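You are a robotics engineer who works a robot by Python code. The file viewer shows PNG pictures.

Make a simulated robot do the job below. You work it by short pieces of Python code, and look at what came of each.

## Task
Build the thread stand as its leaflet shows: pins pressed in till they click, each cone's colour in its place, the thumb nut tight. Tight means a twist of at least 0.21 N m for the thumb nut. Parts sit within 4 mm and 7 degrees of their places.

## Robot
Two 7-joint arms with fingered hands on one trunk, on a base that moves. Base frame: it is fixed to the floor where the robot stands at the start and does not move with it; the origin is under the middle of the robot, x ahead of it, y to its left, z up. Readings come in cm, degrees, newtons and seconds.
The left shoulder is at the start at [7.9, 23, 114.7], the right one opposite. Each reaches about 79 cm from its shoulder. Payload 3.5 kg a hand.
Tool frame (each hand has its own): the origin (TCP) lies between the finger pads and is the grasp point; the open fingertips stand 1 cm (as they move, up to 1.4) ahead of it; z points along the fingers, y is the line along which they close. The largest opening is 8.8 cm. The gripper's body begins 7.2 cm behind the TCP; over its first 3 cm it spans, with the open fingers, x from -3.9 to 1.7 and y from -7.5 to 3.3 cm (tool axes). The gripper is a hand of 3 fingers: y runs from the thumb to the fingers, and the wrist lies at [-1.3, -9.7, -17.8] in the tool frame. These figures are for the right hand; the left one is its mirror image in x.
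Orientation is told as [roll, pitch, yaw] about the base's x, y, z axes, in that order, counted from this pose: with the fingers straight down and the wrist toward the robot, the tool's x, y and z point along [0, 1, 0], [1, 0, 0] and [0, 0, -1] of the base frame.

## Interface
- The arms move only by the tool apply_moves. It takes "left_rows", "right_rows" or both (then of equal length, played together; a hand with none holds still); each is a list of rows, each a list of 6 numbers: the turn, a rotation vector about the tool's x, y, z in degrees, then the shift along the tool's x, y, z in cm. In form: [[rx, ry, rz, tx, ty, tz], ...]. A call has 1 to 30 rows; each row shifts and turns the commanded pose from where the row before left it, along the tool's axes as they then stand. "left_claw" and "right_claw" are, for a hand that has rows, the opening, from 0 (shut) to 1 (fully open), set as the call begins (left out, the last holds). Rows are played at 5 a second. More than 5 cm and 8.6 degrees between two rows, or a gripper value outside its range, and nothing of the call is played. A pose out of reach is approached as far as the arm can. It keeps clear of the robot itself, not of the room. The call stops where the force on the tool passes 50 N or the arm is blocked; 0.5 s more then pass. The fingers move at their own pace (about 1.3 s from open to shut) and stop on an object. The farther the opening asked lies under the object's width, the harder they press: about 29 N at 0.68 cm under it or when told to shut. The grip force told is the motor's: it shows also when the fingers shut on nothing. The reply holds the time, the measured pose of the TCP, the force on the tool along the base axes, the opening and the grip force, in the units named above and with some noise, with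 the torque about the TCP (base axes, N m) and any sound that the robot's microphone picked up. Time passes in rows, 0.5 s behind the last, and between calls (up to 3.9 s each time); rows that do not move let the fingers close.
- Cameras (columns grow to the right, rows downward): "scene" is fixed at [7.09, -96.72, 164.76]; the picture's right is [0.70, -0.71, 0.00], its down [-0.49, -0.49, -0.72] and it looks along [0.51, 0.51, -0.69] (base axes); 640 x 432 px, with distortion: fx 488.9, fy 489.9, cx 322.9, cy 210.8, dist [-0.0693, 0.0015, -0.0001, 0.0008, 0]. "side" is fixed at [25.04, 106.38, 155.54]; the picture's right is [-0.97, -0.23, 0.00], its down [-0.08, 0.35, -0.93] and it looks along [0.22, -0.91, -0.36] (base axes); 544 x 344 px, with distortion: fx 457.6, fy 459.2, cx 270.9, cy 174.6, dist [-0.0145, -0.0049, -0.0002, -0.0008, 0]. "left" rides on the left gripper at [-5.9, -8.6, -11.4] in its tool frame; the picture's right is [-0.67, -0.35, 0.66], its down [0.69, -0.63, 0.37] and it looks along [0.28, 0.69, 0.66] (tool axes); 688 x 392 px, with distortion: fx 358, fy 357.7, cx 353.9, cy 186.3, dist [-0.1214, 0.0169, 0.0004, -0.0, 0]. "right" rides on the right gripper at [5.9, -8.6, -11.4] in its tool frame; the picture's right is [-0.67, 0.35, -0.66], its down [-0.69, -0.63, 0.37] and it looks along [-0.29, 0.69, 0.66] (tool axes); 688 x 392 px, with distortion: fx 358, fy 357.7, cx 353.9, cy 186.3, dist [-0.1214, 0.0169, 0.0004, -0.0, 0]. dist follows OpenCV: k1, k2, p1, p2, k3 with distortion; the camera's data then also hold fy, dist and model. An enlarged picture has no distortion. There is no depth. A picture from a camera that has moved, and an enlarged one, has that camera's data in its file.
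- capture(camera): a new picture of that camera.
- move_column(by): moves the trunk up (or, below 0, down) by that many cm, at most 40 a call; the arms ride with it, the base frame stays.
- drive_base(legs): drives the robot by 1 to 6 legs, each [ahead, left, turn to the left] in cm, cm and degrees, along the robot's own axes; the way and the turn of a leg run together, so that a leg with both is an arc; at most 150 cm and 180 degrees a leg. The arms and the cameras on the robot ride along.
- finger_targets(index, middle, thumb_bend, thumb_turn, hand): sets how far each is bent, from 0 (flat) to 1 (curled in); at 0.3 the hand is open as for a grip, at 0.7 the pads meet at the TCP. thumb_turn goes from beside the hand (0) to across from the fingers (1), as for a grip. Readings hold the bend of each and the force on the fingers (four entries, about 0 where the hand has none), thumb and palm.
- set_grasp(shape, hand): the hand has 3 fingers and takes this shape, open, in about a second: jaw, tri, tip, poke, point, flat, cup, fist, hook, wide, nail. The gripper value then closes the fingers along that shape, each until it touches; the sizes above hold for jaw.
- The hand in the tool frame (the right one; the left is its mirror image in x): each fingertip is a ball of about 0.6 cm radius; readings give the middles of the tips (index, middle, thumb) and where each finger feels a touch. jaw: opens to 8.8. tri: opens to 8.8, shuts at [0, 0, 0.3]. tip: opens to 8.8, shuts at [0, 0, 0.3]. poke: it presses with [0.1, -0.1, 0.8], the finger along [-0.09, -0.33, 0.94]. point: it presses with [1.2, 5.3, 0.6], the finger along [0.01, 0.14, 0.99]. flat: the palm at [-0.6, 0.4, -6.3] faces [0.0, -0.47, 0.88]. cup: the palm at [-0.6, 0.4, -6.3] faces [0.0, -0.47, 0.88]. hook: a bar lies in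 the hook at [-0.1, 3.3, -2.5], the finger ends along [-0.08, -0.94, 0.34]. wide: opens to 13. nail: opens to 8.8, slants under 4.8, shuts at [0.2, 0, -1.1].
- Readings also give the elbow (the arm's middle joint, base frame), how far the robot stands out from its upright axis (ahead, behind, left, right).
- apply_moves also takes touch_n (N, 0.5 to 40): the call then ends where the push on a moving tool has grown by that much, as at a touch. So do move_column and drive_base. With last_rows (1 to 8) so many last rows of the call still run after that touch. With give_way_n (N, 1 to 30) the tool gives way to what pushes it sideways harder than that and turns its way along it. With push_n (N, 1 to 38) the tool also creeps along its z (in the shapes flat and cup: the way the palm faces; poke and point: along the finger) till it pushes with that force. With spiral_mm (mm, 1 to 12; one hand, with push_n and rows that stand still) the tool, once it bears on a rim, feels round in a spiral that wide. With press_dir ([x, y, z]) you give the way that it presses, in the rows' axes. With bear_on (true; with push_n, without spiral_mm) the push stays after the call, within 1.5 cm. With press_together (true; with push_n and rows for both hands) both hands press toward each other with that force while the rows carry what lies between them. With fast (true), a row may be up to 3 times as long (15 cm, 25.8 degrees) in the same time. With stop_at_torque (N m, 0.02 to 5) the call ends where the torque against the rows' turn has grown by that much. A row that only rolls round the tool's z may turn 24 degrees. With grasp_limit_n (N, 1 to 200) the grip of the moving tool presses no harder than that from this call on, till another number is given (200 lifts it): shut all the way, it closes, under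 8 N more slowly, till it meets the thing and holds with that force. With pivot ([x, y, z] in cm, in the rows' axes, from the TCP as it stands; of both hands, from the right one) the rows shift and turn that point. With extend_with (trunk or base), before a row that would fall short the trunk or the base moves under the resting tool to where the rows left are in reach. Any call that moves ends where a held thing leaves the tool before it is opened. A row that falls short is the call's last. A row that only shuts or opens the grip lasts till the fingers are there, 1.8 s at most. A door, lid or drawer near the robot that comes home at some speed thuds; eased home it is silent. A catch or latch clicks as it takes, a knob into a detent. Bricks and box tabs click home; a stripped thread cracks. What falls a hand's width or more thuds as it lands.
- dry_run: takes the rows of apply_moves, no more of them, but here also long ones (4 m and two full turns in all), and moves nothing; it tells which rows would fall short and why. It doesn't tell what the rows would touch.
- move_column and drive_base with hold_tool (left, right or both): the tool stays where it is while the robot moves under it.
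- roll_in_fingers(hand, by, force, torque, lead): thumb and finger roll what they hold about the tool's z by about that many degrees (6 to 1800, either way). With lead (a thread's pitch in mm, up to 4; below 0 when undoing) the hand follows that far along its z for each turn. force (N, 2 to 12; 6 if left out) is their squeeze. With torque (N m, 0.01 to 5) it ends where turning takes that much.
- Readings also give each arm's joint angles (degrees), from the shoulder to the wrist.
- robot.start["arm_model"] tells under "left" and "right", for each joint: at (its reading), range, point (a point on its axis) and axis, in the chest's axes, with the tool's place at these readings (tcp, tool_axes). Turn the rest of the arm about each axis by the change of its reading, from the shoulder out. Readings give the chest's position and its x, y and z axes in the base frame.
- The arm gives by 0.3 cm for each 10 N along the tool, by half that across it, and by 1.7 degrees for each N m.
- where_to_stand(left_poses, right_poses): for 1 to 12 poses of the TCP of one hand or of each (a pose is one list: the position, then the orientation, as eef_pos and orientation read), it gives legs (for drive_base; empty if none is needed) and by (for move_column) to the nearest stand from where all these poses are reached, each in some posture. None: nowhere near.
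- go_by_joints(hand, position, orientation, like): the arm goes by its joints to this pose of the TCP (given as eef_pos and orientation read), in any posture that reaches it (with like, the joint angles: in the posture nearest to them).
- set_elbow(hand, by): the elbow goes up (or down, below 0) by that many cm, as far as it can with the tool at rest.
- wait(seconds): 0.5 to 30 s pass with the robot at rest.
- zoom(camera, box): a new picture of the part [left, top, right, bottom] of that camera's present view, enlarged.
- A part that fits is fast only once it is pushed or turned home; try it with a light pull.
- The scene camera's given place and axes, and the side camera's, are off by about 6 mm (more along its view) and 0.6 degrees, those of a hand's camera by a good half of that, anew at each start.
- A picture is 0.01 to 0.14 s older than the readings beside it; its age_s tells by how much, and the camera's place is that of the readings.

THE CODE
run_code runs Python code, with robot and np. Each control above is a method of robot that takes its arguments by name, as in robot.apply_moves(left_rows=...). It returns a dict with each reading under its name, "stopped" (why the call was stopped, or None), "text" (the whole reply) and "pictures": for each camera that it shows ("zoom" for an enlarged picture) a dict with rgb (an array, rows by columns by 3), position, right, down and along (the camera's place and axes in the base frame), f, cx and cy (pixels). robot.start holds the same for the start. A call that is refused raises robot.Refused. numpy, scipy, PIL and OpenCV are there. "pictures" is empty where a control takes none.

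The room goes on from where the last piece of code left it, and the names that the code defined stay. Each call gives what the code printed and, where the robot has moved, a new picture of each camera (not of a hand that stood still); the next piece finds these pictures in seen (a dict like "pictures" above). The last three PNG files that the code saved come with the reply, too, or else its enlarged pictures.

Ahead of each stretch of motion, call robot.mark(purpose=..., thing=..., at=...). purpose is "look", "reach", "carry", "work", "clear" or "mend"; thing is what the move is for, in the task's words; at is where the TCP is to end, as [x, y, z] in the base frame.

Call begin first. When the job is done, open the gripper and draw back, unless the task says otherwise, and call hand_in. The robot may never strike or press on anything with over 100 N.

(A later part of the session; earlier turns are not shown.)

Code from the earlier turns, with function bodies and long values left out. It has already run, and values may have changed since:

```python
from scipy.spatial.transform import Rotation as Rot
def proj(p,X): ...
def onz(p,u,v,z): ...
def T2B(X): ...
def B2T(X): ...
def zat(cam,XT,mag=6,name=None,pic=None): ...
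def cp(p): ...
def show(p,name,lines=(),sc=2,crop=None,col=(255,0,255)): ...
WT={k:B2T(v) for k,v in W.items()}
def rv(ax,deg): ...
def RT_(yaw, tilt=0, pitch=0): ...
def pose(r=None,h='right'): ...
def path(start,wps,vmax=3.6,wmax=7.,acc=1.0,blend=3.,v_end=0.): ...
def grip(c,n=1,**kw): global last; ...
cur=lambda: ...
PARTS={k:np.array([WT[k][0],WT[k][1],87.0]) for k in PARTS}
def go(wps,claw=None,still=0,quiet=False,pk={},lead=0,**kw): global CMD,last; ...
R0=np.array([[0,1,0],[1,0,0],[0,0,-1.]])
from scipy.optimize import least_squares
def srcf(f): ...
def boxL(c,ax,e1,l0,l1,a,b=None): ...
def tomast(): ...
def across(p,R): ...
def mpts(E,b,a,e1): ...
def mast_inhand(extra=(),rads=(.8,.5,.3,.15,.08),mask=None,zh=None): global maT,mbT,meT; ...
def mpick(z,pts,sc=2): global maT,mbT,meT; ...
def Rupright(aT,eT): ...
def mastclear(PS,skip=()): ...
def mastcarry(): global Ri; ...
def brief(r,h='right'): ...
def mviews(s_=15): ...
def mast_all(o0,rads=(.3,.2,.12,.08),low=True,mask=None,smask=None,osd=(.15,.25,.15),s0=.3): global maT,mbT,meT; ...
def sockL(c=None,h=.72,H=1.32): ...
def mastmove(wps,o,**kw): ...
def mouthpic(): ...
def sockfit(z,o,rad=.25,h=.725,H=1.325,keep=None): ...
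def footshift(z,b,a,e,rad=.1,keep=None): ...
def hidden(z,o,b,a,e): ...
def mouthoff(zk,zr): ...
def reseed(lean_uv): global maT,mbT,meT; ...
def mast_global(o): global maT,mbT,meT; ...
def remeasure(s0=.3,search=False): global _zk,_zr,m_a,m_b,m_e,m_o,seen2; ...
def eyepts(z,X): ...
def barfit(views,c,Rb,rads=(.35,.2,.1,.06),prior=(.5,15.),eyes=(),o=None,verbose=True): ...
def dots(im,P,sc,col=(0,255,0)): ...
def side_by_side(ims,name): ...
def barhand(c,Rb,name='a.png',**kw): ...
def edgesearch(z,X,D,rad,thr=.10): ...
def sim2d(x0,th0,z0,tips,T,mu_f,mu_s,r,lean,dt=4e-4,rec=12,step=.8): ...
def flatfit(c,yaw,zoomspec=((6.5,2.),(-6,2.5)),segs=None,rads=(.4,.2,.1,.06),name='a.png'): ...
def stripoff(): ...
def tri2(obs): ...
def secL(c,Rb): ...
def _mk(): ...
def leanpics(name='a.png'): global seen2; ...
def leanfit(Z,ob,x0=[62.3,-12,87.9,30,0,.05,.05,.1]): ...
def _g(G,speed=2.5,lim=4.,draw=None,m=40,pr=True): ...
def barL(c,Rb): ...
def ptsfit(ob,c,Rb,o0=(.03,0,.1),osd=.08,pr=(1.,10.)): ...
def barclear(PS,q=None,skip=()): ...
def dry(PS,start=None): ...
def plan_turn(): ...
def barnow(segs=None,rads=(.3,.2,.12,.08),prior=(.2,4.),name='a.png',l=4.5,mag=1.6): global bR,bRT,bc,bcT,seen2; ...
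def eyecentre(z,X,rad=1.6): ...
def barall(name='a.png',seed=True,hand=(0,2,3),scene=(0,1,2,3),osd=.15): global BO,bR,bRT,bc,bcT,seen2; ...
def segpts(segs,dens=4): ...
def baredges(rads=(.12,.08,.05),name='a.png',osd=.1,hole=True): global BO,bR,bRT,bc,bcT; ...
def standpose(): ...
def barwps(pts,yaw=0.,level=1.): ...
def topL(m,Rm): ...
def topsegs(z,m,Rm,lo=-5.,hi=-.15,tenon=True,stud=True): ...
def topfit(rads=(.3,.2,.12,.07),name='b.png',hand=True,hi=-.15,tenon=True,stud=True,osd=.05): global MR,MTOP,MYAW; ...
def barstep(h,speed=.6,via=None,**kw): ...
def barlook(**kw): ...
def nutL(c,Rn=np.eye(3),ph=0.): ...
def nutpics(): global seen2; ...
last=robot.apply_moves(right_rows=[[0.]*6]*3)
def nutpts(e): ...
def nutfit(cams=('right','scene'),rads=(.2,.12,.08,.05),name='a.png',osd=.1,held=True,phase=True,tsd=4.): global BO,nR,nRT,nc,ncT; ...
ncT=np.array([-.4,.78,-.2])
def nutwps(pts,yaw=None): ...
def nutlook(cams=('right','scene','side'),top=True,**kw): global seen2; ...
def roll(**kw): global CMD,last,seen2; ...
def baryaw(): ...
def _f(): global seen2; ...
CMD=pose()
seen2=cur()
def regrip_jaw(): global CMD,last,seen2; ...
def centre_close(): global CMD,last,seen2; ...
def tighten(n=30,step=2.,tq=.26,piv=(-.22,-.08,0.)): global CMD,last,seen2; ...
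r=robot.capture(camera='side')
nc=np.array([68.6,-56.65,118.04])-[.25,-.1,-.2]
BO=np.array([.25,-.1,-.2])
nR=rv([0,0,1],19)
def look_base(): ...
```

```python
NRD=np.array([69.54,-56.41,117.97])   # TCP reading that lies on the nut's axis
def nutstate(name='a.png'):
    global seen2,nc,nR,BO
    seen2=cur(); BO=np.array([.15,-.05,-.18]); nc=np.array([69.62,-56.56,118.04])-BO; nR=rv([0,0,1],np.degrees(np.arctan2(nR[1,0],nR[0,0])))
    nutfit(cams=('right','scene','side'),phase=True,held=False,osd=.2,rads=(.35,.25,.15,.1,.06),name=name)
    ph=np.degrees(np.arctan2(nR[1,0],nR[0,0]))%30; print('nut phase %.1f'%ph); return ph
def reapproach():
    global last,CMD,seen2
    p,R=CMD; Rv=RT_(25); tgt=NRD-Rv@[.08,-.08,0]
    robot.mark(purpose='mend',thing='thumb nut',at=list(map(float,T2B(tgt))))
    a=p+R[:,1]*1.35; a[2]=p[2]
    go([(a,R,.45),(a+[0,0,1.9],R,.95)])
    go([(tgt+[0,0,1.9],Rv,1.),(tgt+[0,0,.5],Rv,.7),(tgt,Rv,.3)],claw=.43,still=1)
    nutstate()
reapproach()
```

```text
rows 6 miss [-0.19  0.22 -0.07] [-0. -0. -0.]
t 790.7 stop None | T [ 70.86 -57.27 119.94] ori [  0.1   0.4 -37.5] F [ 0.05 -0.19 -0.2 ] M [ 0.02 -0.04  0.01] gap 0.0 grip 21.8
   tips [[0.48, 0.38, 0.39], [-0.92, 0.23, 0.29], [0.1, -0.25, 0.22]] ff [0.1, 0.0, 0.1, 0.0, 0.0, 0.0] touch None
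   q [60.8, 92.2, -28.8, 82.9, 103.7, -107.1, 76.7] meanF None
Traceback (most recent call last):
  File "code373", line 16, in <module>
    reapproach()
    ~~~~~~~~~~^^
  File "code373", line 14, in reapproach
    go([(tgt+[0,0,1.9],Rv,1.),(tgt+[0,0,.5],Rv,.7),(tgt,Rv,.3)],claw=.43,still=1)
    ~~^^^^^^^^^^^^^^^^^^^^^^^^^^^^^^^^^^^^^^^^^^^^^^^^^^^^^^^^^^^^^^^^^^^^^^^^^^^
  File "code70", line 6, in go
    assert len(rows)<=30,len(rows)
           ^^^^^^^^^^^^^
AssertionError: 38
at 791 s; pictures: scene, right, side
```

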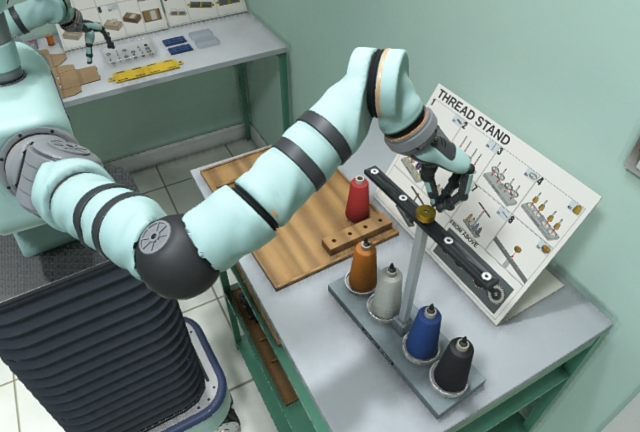

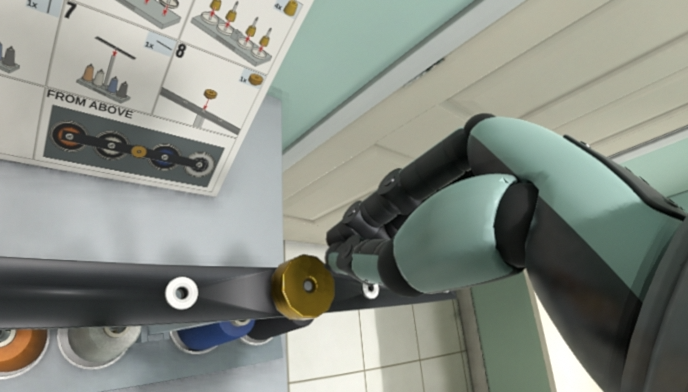

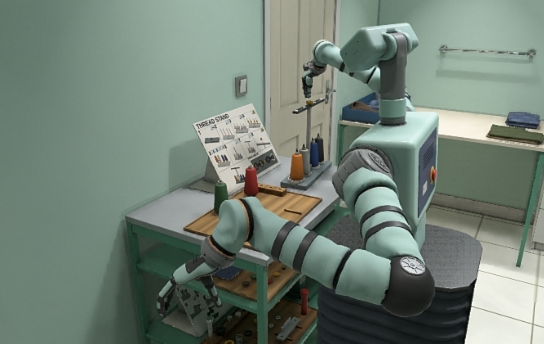

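```python
srcf(path)
nutstate()
def plan():
    Rv=RT_(25); tgt=NRD-Rv@[.08,-.08,0]
    PS=path(CMD,[(tgt+[0,0,1.9],Rv,4.2),(tgt+[0,0,.5],Rv,.7),(tgt,Rv,.3)])
    for p,R in PS: print(p.round(2),np.degrees(Rot.from_matrix(R@R0.T).as_euler('xyz')).round(1))
    print(dry(PS))
plan()
```

```text
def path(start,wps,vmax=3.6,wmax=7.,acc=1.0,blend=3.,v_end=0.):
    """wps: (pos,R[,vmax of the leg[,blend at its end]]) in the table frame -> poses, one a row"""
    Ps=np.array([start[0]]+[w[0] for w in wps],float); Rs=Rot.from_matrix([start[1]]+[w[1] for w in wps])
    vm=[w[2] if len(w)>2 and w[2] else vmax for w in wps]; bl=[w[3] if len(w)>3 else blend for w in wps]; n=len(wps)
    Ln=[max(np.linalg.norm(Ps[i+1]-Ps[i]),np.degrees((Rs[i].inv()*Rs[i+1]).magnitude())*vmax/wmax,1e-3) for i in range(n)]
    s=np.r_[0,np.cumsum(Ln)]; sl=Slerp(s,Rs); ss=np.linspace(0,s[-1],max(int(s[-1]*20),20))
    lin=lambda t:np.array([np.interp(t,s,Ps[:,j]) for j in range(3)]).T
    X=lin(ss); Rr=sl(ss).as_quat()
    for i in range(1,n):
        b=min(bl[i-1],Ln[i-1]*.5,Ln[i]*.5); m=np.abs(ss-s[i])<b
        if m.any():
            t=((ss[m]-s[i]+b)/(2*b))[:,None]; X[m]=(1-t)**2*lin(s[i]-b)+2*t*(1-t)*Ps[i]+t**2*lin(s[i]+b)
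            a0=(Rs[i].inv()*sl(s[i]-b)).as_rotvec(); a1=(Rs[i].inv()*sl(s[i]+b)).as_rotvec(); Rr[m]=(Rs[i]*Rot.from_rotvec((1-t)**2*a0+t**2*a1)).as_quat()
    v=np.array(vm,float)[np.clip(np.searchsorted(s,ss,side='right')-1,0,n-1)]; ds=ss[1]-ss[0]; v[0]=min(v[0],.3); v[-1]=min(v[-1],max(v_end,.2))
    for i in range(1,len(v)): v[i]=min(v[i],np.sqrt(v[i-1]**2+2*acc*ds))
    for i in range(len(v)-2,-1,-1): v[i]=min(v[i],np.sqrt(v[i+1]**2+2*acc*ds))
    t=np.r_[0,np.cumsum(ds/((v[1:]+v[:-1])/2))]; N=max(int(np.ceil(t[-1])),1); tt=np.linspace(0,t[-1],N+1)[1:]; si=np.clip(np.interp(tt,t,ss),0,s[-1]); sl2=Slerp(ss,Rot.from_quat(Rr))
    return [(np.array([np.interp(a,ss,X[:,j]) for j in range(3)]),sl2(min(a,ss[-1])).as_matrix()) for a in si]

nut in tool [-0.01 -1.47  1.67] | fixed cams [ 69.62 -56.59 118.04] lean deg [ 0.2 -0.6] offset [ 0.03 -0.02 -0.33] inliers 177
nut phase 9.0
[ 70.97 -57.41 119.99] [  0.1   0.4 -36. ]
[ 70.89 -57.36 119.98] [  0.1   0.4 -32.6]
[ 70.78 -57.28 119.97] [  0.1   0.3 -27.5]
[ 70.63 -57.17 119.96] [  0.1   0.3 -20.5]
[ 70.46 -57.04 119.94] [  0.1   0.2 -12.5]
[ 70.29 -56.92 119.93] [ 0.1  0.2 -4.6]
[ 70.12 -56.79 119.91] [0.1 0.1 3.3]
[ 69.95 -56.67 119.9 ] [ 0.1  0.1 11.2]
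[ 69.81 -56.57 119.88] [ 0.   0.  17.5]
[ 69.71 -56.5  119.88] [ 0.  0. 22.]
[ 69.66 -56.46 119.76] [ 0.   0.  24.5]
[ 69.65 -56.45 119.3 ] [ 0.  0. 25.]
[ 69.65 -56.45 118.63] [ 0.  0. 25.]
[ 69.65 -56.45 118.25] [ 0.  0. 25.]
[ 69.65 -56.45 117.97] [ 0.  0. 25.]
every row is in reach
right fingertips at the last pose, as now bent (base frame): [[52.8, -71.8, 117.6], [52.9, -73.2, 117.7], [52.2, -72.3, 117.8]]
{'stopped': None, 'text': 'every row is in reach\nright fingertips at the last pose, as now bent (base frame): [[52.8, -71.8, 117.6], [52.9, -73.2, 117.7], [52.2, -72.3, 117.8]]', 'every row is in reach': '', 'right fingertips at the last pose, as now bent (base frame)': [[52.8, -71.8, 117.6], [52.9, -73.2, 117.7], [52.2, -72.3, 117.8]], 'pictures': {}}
at 791 s; pictures: scene, side, a.png
```

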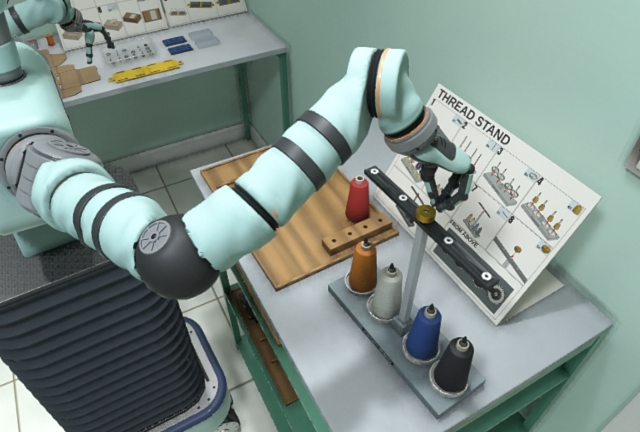

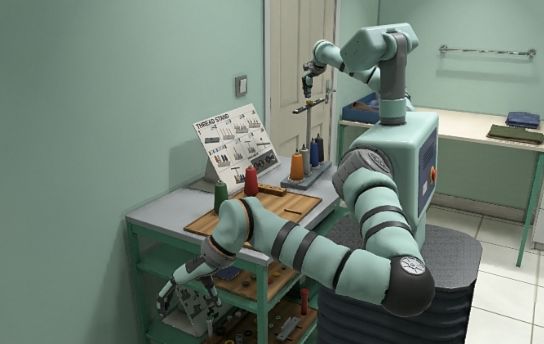

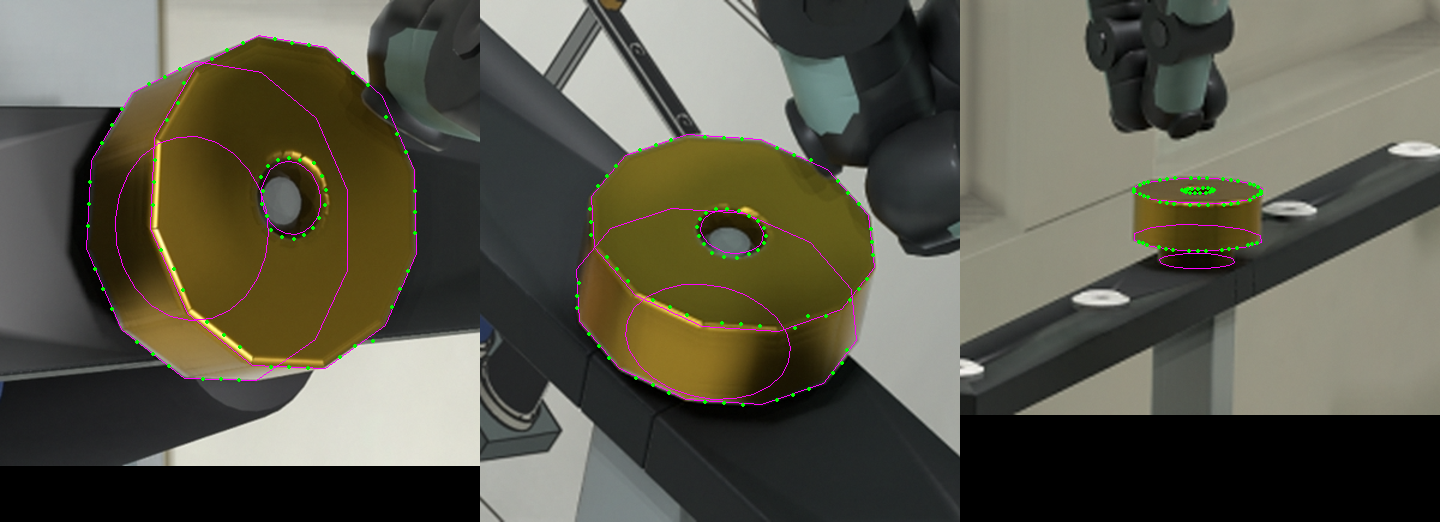

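```python
NRD=np.array([69.57,-56.42,117.97])
def reapproach2():
    Rv=RT_(25); tgt=NRD-Rv@[.08,-.08,0]
    robot.mark(purpose='reach',thing='thumb nut',at=list(map(float,T2B(tgt))))
    go([(tgt+[0,0,1.9],Rv,4.2),(tgt+[0,0,.5],Rv,.7),(tgt,Rv,.3)],claw=.43,still=1)
    nutstate()
reapproach2()
```

```text
rows 16 miss [-0.23  0.09  0.05] [ 0.1 -0.2  0. ]
t 794.0 stop None | T [ 69.45 -56.36 118.02] ori [ 0.  -0.2 25. ] F [-0.39 -0.1  -1.  ] M [-0.03  0.02 -0.03] gap 3.67 grip 0.0
   tips [[0.52, 2.52, 0.42], [-0.88, 2.55, 0.32], [0.02, -2.64, 0.35]] ff [0.0, 0.0, 0.0, 0.0, 0.1, 0.1] touch None
   q [48.9, 88.2, -12.3, 67.3, 133.4, -103.7, 2.7] meanF None
nut in tool [-0.21 -0.07 -0.22] | fixed cams [ 69.62 -56.58 118.04] lean deg [-0.2 -0. ] offset [ 0.14  0.07 -0.24] inliers 180
nut phase 8.9
at 794 s; pictures: scene, right, side, a.png
```

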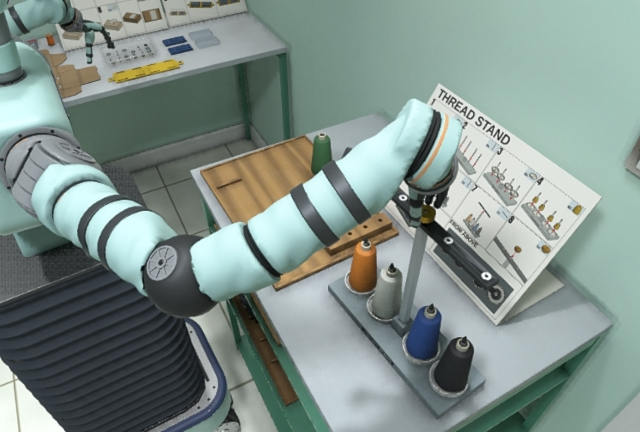

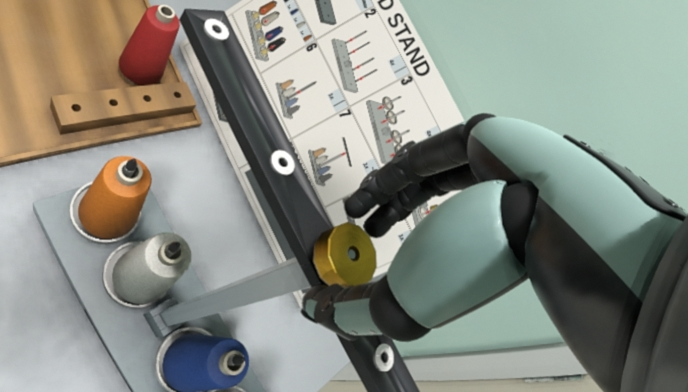

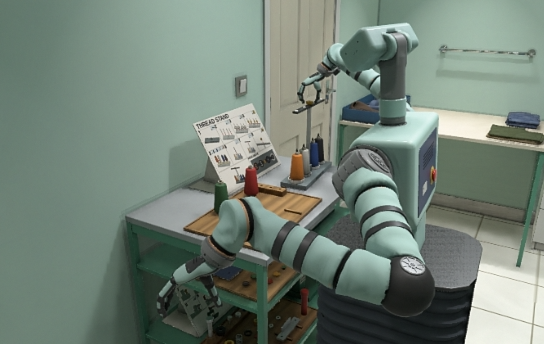

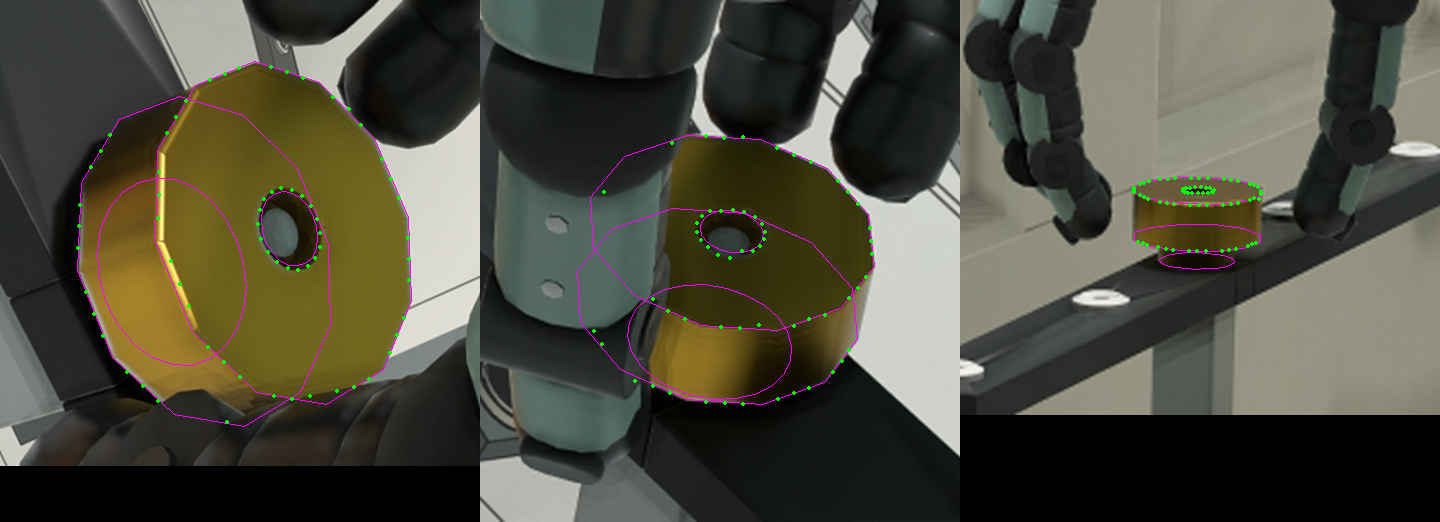

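```python
def centre(want=(.08,-.08),tol=.1):
    global last,CMD
    d=ncT[:2]-np.array(want)
    if np.abs(d).max()>tol:
        last=robot.apply_moves(right_rows=[[0,0,0,float(d[0]),float(d[1]),0]]); brief(last); CMD=pose(); nutstate(name=None)
def twist(rows,tq=.28,N=22,pre=2,claw=.43):
    global last,CMD,TW
    robot.mark(purpose='work',thing='thumb nut',at=list(map(float,T2B(pose()[0]))))
    TW=robot.apply_moves(right_rows=[[0.]*6]*pre+[[0,0,float(a),0,0,0] for a in rows],right_claw=0.,grasp_limit_n=N,stop_at_torque=tq)
    last=robot.apply_moves(right_rows=[[0.]*6],right_claw=claw)
    brief(TW); brief(last); CMD=pose()
    print([l for l in TW['text'].split('\n') if not l.startswith(('left_','right_','chest','stands','robot x','trunk','clock'))])
    nutstate(); baryaw()
centre()
if abs(ncT[0]-.08)<.16 and abs(ncT[1]+.08)<.25: twist([7,10,10,10,10])
```

```text
t 795.3 stop None | T [ 69.56 -56.64 118.02] ori [ 0.1 -0.2 25. ] F [ 0.17 -0.26  0.7 ] M [-0.03  0.02  0.04] gap 3.67 grip 0.1
   tips [[0.52, 2.52, 0.42], [-0.88, 2.55, 0.32], [0.02, -2.64, 0.35]] ff [0.0, 0.0, 0.1, 0.0, 0.1, 0.0] touch None
   q [49.7, 87.9, -12.6, 66.2, 133.4, -104.4, 2.4] meanF None
nut in tool [ 0.12  0.02 -0.2 ] | fixed cams [ 69.63 -56.58 118.04] lean deg [-0.1 -0.1] offset [ 0.03  0.02 -0.26] inliers 185
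nut phase 8.8
t 797.6 stop None | T [ 69.74 -56.78 117.99] ori [  0.   -0.2 -21.7] F [-0.02 -0.32 -0.3 ] M [-0.   -0.03  0.11] gap 1.6 grip 21.8
   tips [[0.99, 1.34, 0.27], [-0.9, 1.3, 0.21], [-0.58, -1.65, 0.2]] ff [16.6, 4.7, 0.0, 0.0, 21.0, 0.1] touch [[0.64, 1.14, 0.3], [-0.61, 1.0, 0.18], [-0.4, -1.27, 0.18]]
   q [47.0, 97.8, -21.4, 86.6, 108.4, -91.1, 56.0] meanF None
t 798.8 stop None | T [ 69.62 -56.67 117.91] ori [ -0.   -0.2 -21.9] F [ 0.17 -0.26 -1.5 ] M [-0.02  0.    0.01] gap 3.65 grip 0.0
   tips [[0.66, 2.41, 0.36], [-0.89, 2.43, 0.28], [-0.03, -2.6, 0.26]] ff [0.0, 0.0, 0.0, 0.0, 0.1, 0.1] touch None
   q [47.0, 98.0, -21.4, 86.8, 108.4, -91.2, 56.4] meanF [-0.01 -0.4  -0.08]
["right joints allow a turn about the tool's z of: [80.0, -90.0]"]
nut in tool [ 0.19 -0.18 -0.25] | fixed cams [ 69.6  -56.57 118.04] lean deg [ 0.4 -0.4] offset [ 0.06 -0.11 -0.09] inliers 176
nut phase 4.2
bar yaw -1.77 (stand 3.50) [[69.93, -44.42], [69.4, -61.63], [69.18, -68.76]]
at 799 s; pictures: scene, right, side, a.png
```

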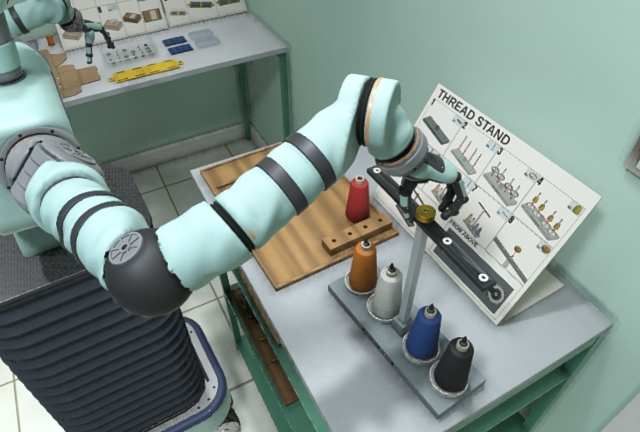

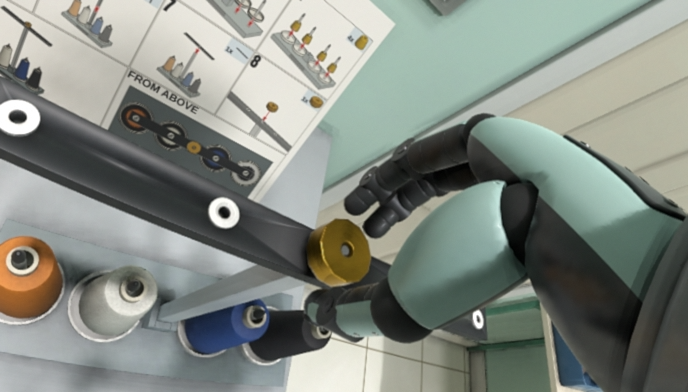

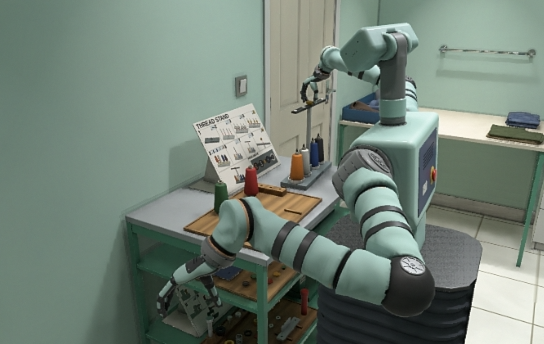

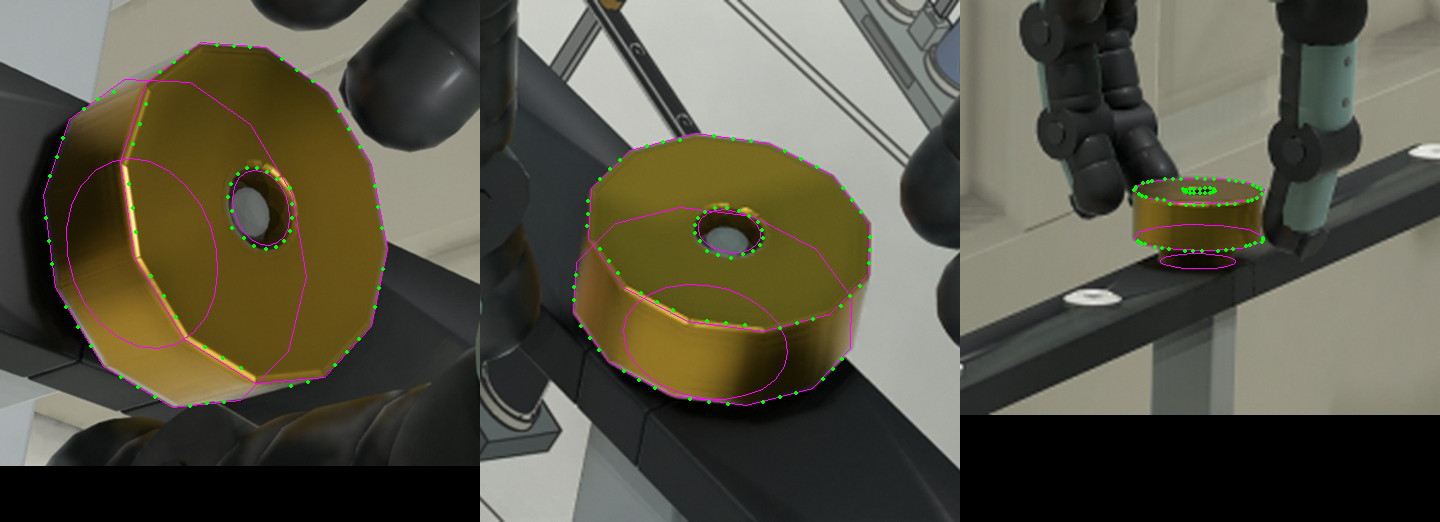

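```python
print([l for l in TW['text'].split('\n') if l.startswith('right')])
srcf(standpose); srcf(topfit)
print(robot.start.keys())
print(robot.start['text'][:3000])
```

```text
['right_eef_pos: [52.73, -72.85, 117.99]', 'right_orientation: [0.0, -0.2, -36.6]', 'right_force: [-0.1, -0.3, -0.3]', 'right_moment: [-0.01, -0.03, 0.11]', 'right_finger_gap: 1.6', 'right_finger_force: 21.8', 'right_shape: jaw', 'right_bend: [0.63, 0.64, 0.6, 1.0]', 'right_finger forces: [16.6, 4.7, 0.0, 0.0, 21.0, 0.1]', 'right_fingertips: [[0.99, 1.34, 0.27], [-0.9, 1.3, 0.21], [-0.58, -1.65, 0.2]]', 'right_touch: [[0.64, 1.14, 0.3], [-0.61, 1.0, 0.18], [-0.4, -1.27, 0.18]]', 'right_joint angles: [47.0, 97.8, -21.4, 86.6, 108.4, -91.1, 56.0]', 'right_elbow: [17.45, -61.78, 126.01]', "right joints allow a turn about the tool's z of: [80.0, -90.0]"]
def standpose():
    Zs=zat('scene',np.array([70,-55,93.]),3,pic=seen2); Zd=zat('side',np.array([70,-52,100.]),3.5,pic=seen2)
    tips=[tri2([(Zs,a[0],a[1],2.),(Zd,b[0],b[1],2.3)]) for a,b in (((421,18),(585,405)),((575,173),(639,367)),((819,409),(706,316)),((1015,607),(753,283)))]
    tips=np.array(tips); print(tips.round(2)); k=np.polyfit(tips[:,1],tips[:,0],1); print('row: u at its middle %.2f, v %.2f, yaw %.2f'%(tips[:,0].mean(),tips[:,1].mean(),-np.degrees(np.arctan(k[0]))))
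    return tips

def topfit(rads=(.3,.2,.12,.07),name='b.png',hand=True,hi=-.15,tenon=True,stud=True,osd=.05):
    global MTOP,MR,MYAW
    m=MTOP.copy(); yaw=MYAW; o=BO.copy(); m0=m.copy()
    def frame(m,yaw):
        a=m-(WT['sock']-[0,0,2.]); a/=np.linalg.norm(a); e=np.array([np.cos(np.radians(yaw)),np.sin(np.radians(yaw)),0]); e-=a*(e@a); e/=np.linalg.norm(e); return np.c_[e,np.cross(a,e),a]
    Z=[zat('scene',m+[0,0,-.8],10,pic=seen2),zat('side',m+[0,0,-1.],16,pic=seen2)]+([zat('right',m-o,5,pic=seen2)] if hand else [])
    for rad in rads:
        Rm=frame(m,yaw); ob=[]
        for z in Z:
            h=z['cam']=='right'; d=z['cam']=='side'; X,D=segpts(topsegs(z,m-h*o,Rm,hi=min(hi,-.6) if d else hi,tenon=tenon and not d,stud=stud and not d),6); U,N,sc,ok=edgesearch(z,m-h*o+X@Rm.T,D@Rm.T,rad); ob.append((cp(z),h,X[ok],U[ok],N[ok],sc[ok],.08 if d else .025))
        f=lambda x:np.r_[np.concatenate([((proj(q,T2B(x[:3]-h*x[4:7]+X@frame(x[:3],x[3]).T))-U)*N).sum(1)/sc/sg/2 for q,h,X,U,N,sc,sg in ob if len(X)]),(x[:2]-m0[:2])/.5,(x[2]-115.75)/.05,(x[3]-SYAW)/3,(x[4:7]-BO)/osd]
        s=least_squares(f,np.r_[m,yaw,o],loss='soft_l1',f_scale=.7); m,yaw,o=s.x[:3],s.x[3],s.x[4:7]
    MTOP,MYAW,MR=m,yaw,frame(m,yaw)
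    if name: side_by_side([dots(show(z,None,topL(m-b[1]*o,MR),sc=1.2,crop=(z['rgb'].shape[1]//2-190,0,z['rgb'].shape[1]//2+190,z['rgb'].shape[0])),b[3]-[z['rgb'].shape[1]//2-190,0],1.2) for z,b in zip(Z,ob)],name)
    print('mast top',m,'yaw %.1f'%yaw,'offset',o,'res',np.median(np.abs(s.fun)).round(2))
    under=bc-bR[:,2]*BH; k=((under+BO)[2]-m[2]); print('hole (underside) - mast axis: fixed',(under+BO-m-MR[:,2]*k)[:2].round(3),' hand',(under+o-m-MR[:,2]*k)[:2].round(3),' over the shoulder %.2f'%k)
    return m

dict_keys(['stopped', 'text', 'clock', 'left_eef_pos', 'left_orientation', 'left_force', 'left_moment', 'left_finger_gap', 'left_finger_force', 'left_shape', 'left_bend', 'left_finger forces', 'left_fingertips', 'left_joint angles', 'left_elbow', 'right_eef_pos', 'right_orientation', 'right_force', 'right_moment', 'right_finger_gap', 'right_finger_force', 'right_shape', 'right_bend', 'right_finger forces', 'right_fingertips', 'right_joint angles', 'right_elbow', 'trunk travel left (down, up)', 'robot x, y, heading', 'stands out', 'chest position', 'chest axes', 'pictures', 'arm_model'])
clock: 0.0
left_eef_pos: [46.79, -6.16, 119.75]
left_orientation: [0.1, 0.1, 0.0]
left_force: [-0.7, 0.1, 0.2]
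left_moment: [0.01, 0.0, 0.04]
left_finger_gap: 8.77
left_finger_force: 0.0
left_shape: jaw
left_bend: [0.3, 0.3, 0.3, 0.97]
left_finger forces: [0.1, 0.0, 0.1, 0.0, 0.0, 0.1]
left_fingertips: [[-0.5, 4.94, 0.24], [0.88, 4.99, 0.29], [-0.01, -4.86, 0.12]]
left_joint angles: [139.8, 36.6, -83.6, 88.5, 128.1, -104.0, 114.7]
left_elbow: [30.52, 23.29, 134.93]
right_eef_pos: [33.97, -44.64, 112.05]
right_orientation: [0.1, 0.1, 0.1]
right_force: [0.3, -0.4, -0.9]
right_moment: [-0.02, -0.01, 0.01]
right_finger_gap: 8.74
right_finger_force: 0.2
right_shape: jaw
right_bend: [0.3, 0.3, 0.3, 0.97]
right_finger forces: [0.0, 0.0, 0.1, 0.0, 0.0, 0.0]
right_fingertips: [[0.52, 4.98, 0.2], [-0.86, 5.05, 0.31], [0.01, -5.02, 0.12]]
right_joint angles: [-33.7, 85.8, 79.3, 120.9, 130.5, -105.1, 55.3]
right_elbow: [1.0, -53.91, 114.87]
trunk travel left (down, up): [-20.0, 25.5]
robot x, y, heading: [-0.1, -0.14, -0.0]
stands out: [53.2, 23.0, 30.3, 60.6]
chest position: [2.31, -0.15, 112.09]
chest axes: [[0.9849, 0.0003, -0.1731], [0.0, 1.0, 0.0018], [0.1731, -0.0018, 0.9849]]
at 799 s; pictures: none, as the robot has not moved
```

```python
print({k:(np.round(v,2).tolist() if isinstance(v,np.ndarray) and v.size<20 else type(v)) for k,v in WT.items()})
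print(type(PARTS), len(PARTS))
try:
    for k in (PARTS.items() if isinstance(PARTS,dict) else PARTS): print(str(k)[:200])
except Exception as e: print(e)
srcf(segpts); srcf(edgesearch); srcf(zat); srcf(boxL); srcf(topsegs)
def pics():
    Zs=zat('scene',np.array([70,-56.5,86.]),2.6,pic=seen2); show(Zs,'a.png',sc=2)
    Zm=zat('scene',np.array([69.6,-56.5,86.]),12,pic=seen2); show(Zm,'b.png',sc=2)
    Zr=zat('right',np.array([69.6,-56.5,112.]),2,pic=seen2); show(Zr,'c.png',sc=2)
pics()
```

```text
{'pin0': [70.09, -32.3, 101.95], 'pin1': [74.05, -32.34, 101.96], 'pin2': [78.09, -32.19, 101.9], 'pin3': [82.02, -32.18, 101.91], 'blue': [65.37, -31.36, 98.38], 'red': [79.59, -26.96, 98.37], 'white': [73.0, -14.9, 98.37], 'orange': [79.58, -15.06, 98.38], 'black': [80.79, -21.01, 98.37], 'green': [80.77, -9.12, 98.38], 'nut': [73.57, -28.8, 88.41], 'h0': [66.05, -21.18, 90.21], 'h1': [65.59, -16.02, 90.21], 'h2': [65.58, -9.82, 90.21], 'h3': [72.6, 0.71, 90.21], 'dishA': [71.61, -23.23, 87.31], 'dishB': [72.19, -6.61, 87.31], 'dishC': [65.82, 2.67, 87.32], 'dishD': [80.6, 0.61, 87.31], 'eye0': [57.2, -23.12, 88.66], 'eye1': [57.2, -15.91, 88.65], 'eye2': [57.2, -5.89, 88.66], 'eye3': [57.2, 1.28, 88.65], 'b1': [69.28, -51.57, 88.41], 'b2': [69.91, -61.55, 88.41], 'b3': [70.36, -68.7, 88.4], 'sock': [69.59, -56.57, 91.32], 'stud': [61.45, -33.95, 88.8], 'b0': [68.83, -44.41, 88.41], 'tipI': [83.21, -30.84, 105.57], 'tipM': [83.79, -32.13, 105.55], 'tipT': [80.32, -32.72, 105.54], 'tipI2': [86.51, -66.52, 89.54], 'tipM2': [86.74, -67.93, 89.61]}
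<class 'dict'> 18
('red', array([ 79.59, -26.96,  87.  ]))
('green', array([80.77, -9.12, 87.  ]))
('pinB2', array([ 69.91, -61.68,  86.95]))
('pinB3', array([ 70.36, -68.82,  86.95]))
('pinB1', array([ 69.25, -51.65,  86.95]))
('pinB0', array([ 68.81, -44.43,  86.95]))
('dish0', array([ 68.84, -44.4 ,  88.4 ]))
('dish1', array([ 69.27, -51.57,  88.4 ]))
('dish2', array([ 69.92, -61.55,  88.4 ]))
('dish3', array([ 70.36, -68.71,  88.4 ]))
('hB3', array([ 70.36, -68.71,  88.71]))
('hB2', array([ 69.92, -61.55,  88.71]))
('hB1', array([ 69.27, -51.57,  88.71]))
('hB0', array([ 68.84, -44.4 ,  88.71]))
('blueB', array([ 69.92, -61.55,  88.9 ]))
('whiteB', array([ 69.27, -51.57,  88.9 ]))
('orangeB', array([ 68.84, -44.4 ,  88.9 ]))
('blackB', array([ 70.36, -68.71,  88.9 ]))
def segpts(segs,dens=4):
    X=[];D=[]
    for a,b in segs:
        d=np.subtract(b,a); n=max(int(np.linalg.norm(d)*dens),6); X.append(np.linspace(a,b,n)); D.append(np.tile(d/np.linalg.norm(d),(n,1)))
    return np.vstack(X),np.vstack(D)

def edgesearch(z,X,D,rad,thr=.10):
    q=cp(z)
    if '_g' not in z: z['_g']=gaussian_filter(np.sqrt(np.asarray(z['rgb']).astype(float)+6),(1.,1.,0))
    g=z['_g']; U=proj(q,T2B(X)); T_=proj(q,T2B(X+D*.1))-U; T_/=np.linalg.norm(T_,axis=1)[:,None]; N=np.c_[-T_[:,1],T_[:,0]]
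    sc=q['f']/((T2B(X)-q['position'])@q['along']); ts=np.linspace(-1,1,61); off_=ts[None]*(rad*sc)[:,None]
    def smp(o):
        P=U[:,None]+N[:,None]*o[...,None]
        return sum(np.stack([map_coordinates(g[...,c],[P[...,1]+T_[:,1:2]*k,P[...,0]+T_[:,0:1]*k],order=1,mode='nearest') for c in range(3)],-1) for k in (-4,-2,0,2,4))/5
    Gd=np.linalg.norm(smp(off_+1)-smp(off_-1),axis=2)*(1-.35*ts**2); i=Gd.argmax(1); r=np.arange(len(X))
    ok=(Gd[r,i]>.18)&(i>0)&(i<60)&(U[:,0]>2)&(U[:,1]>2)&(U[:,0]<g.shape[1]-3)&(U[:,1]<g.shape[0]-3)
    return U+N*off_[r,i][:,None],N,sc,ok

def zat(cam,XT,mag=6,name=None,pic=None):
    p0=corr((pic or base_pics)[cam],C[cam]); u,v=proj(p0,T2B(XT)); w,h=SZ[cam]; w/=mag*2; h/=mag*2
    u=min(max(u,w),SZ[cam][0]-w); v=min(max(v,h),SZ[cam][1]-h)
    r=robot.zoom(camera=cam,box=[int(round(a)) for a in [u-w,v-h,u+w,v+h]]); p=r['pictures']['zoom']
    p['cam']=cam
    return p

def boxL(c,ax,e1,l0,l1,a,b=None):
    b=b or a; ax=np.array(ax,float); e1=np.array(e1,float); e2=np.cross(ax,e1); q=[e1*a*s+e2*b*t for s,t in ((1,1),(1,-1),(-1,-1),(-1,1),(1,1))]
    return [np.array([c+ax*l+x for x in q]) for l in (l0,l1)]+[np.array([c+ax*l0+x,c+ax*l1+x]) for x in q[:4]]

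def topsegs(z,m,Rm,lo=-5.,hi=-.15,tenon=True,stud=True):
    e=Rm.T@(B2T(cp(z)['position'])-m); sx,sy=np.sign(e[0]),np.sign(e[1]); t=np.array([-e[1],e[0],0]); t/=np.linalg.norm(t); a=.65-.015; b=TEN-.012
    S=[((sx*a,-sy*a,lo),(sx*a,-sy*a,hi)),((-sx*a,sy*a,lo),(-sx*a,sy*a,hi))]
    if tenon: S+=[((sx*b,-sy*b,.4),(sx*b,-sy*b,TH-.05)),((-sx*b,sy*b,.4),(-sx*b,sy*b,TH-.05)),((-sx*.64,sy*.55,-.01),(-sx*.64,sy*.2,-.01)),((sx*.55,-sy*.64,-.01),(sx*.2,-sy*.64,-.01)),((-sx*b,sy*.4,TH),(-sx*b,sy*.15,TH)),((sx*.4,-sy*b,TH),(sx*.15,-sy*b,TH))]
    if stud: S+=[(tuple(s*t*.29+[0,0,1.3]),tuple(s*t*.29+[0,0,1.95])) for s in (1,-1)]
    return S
at 799 s; pictures: a.png, b.png, c.png
```

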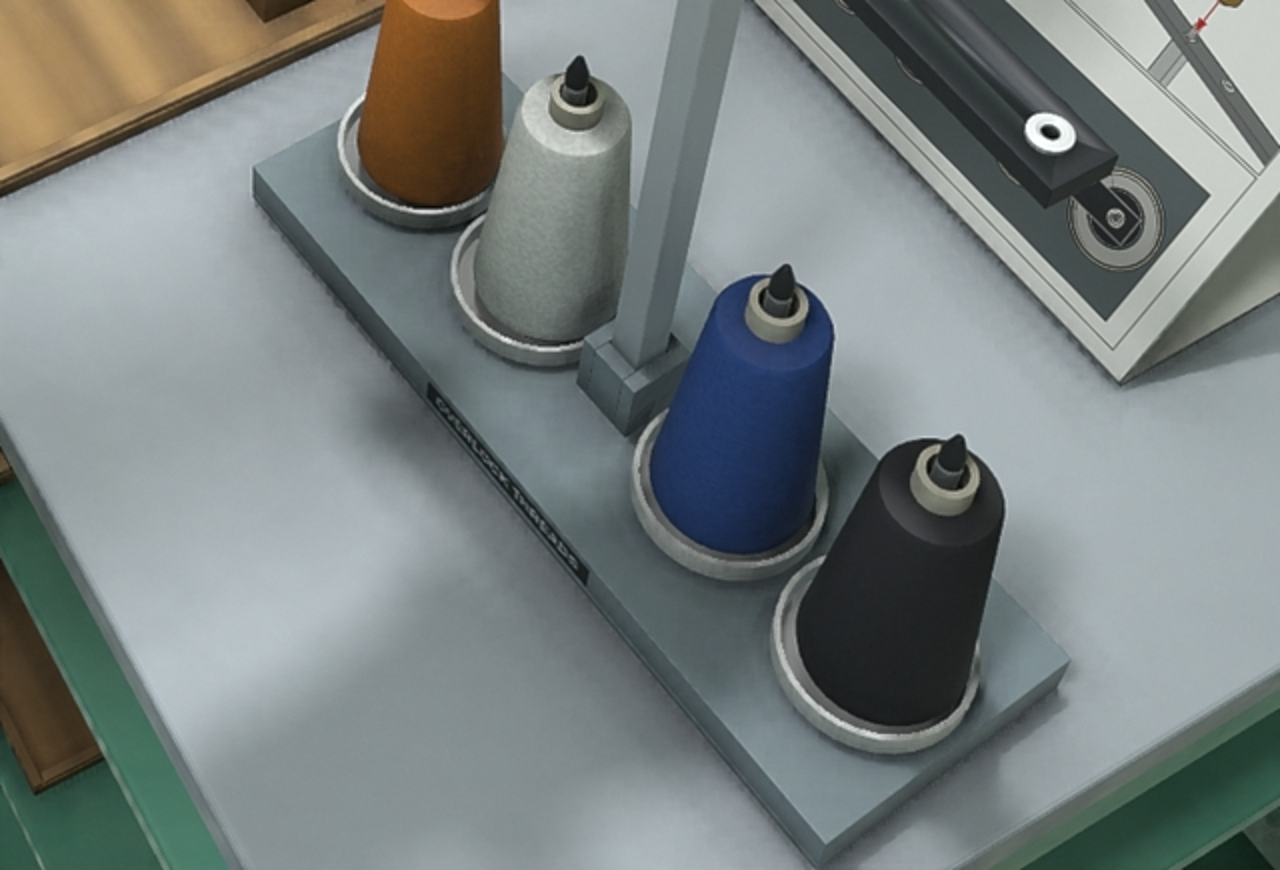

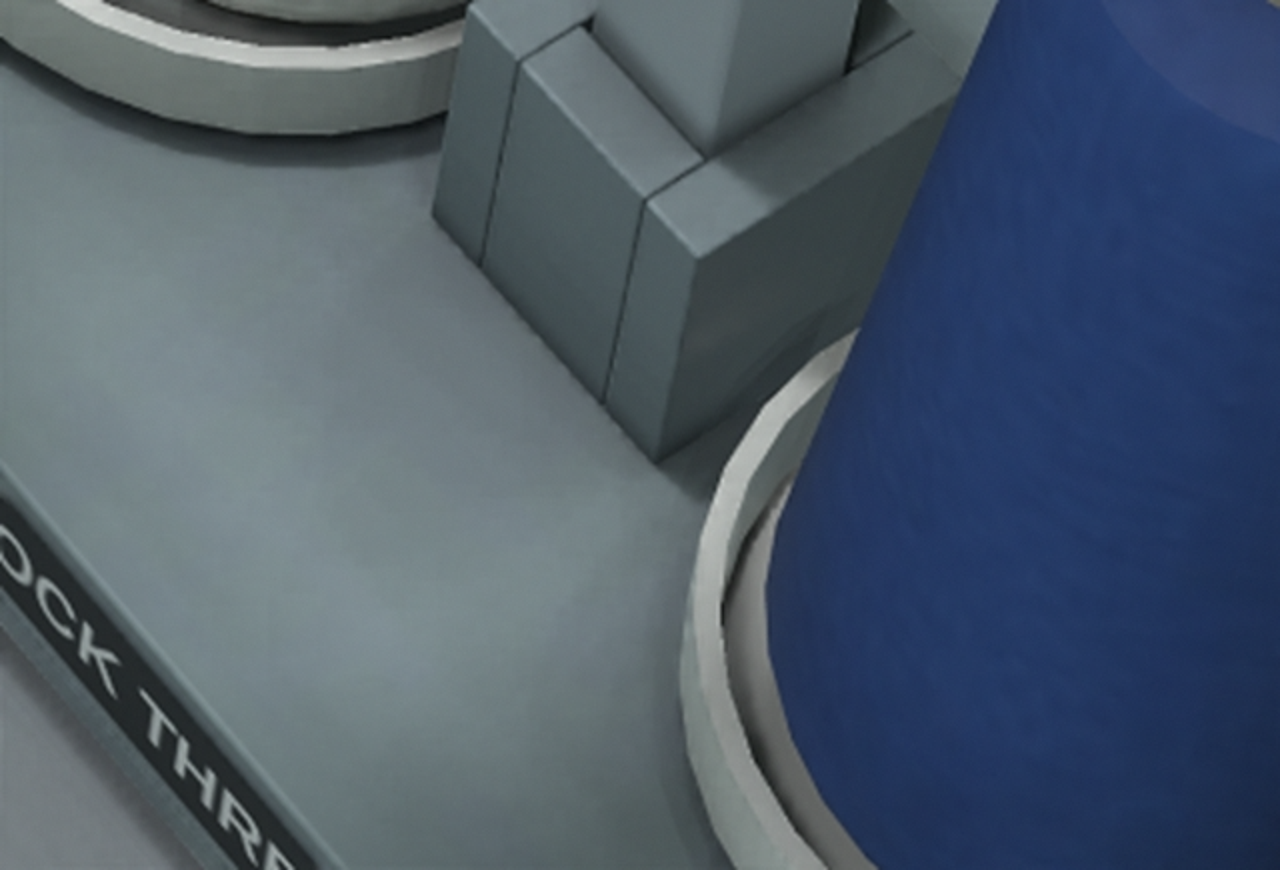

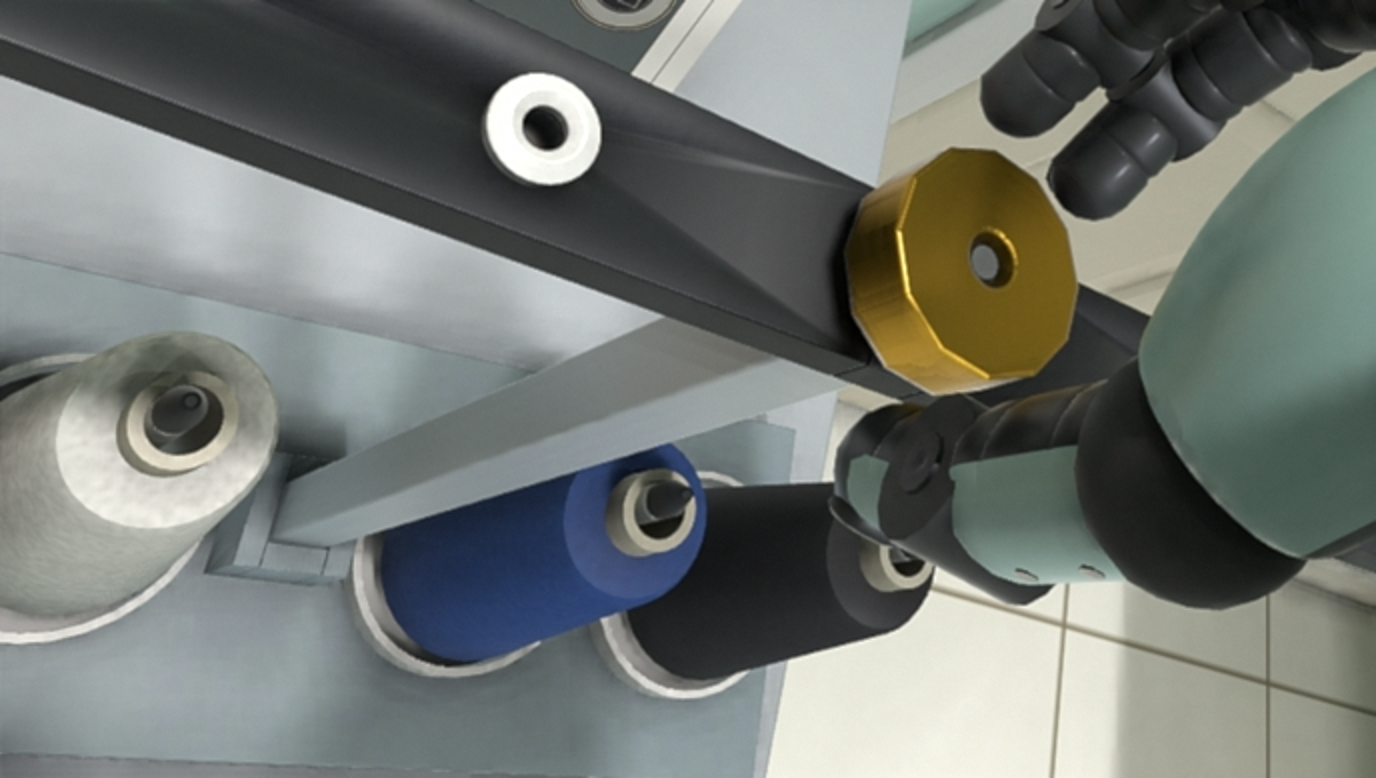

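```python
def plate(init=None):
    global PLATE,SYAW2
    Zs=zat('scene',np.array([70,-56.5,86.]),2.6,pic=seen2)
    if init is None and 'PLATE' not in globals():
        P=np.array([B2T(onz(cp(Zs),u/2-.25,v/2-.25,88.4)) for u,v in ((252,167),(826,845),(1069,659))]); print(P.round(2))
        d=P[0]-P[1]; PLATE=np.r_[(P[0]+P[2])[:2]/2,-np.degrees(np.arctan2(d[0],d[1])),np.linalg.norm(P[2]-P[1])/2,np.linalg.norm(d)/2]
    x=PLATE.copy(); a,b=x[3:5]
    S=[((-a,-b+.5,0),(-a,-5,0)),((-a,5,0),(-a,b-.5,0)),((-a+.5,-b,0),(a-.5,-b,0)),((-a+.3,b,0),(-a+3,b,0)),((a,-b+.3,0),(a,-b+3,0))]
    X,D=segpts(S,3)
    for rad in (.5,.25,.12):
        Rz=rv([0,0,1],x[2]); U,N,sc,ok=edgesearch(Zs,np.r_[x[:2],88.4]+X@Rz.T,D@Rz.T,rad)
        f=lambda y:((proj(cp(Zs),T2B(np.r_[y[:2],88.4]+X[ok]@rv([0,0,1],y[2]).T))-U[ok])*N[ok]).sum(1)/sc[ok]/.04
        x[:3]=least_squares(f,x[:3],loss='cauchy').x
    PLATE=x; print('plate centre %.2f %.2f yaw %.2f half %.2f %.2f'%tuple(x),'n',ok.sum()); return x
plate()
baryaw()
```

```text
[[ 63.21 -41.06  88.4 ]
 [ 64.96 -72.51  88.4 ]
 [ 75.82 -71.86  88.4 ]]
plate centre 69.52 -56.46 yaw 3.10 half 5.44 15.75 n 104
bar yaw -1.78 (stand 3.50) [[69.93, -44.42], [69.39, -61.63], [69.18, -68.76]]
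at 799 s; pictures: 2368_zoom.png, 2369_zoom.png, 2370_zoom.png
```

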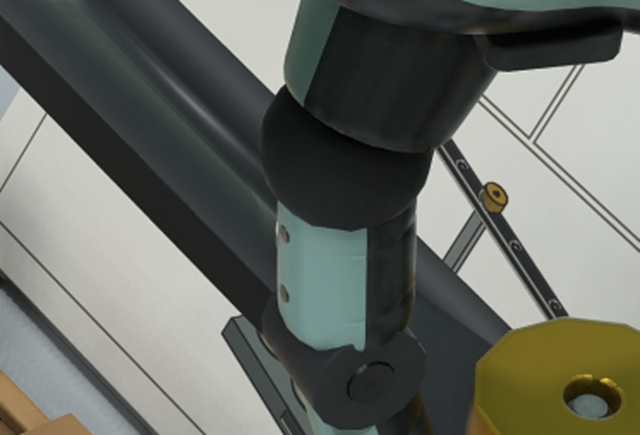

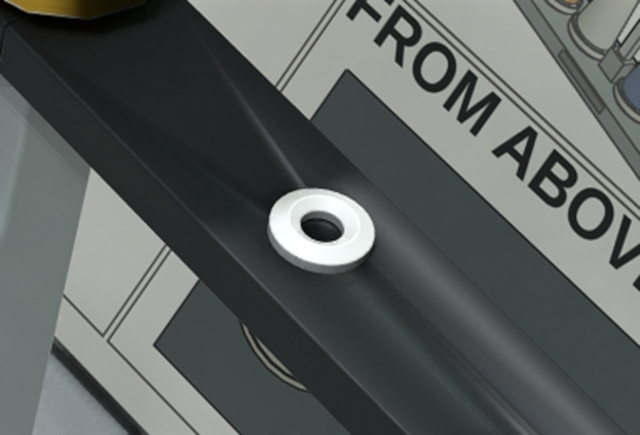

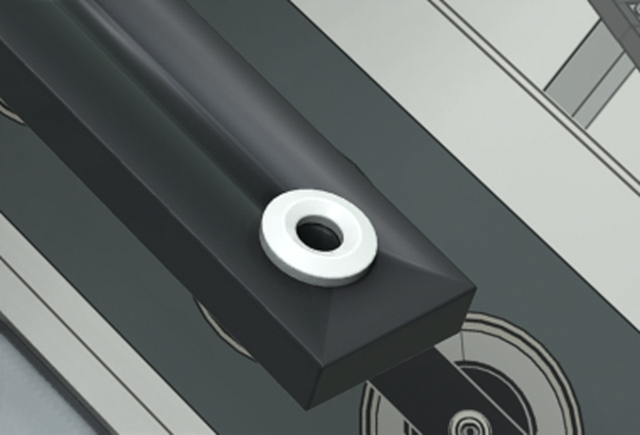

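```python
print(last['right_bend'],last['right_fingertips'])
robot.mark(purpose='reach',thing='thumb nut',at=list(map(float,T2B(pose()[0]))))
b=last['right_bend']
last=robot.finger_targets(hand='right',index=.42,middle=float(b[1])-.01,thumb_bend=float(b[2])-.01,thumb_turn=.91)
brief(last); print(last['right_bend'])
```

```text
[0.52, 0.53, 0.53, 1.0] [[0.66, 2.41, 0.36], [-0.89, 2.43, 0.28], [-0.03, -2.6, 0.26]]
t 799.7 stop None | T [ 69.62 -56.68 117.9 ] ori [ -0.   -0.2 -21.9] F [ 0.15 -0.17 -0.3 ] M [-0.03 -0.02 -0.01] gap 4.9 grip 0.1
   tips [[0.48, 3.59, 0.28], [-0.81, 2.54, 0.32], [0.97, -2.76, 0.32]] ff [0.0, 0.0, 0.0, 0.0, 0.1, 0.0] touch None
   q [47.0, 98.0, -21.4, 86.8, 108.4, -91.2, 56.4] meanF [ 0.15  0.23 -0.11]
[0.43, 0.52, 0.53, 0.93]
at 800 s; pictures: scene, right, side
```

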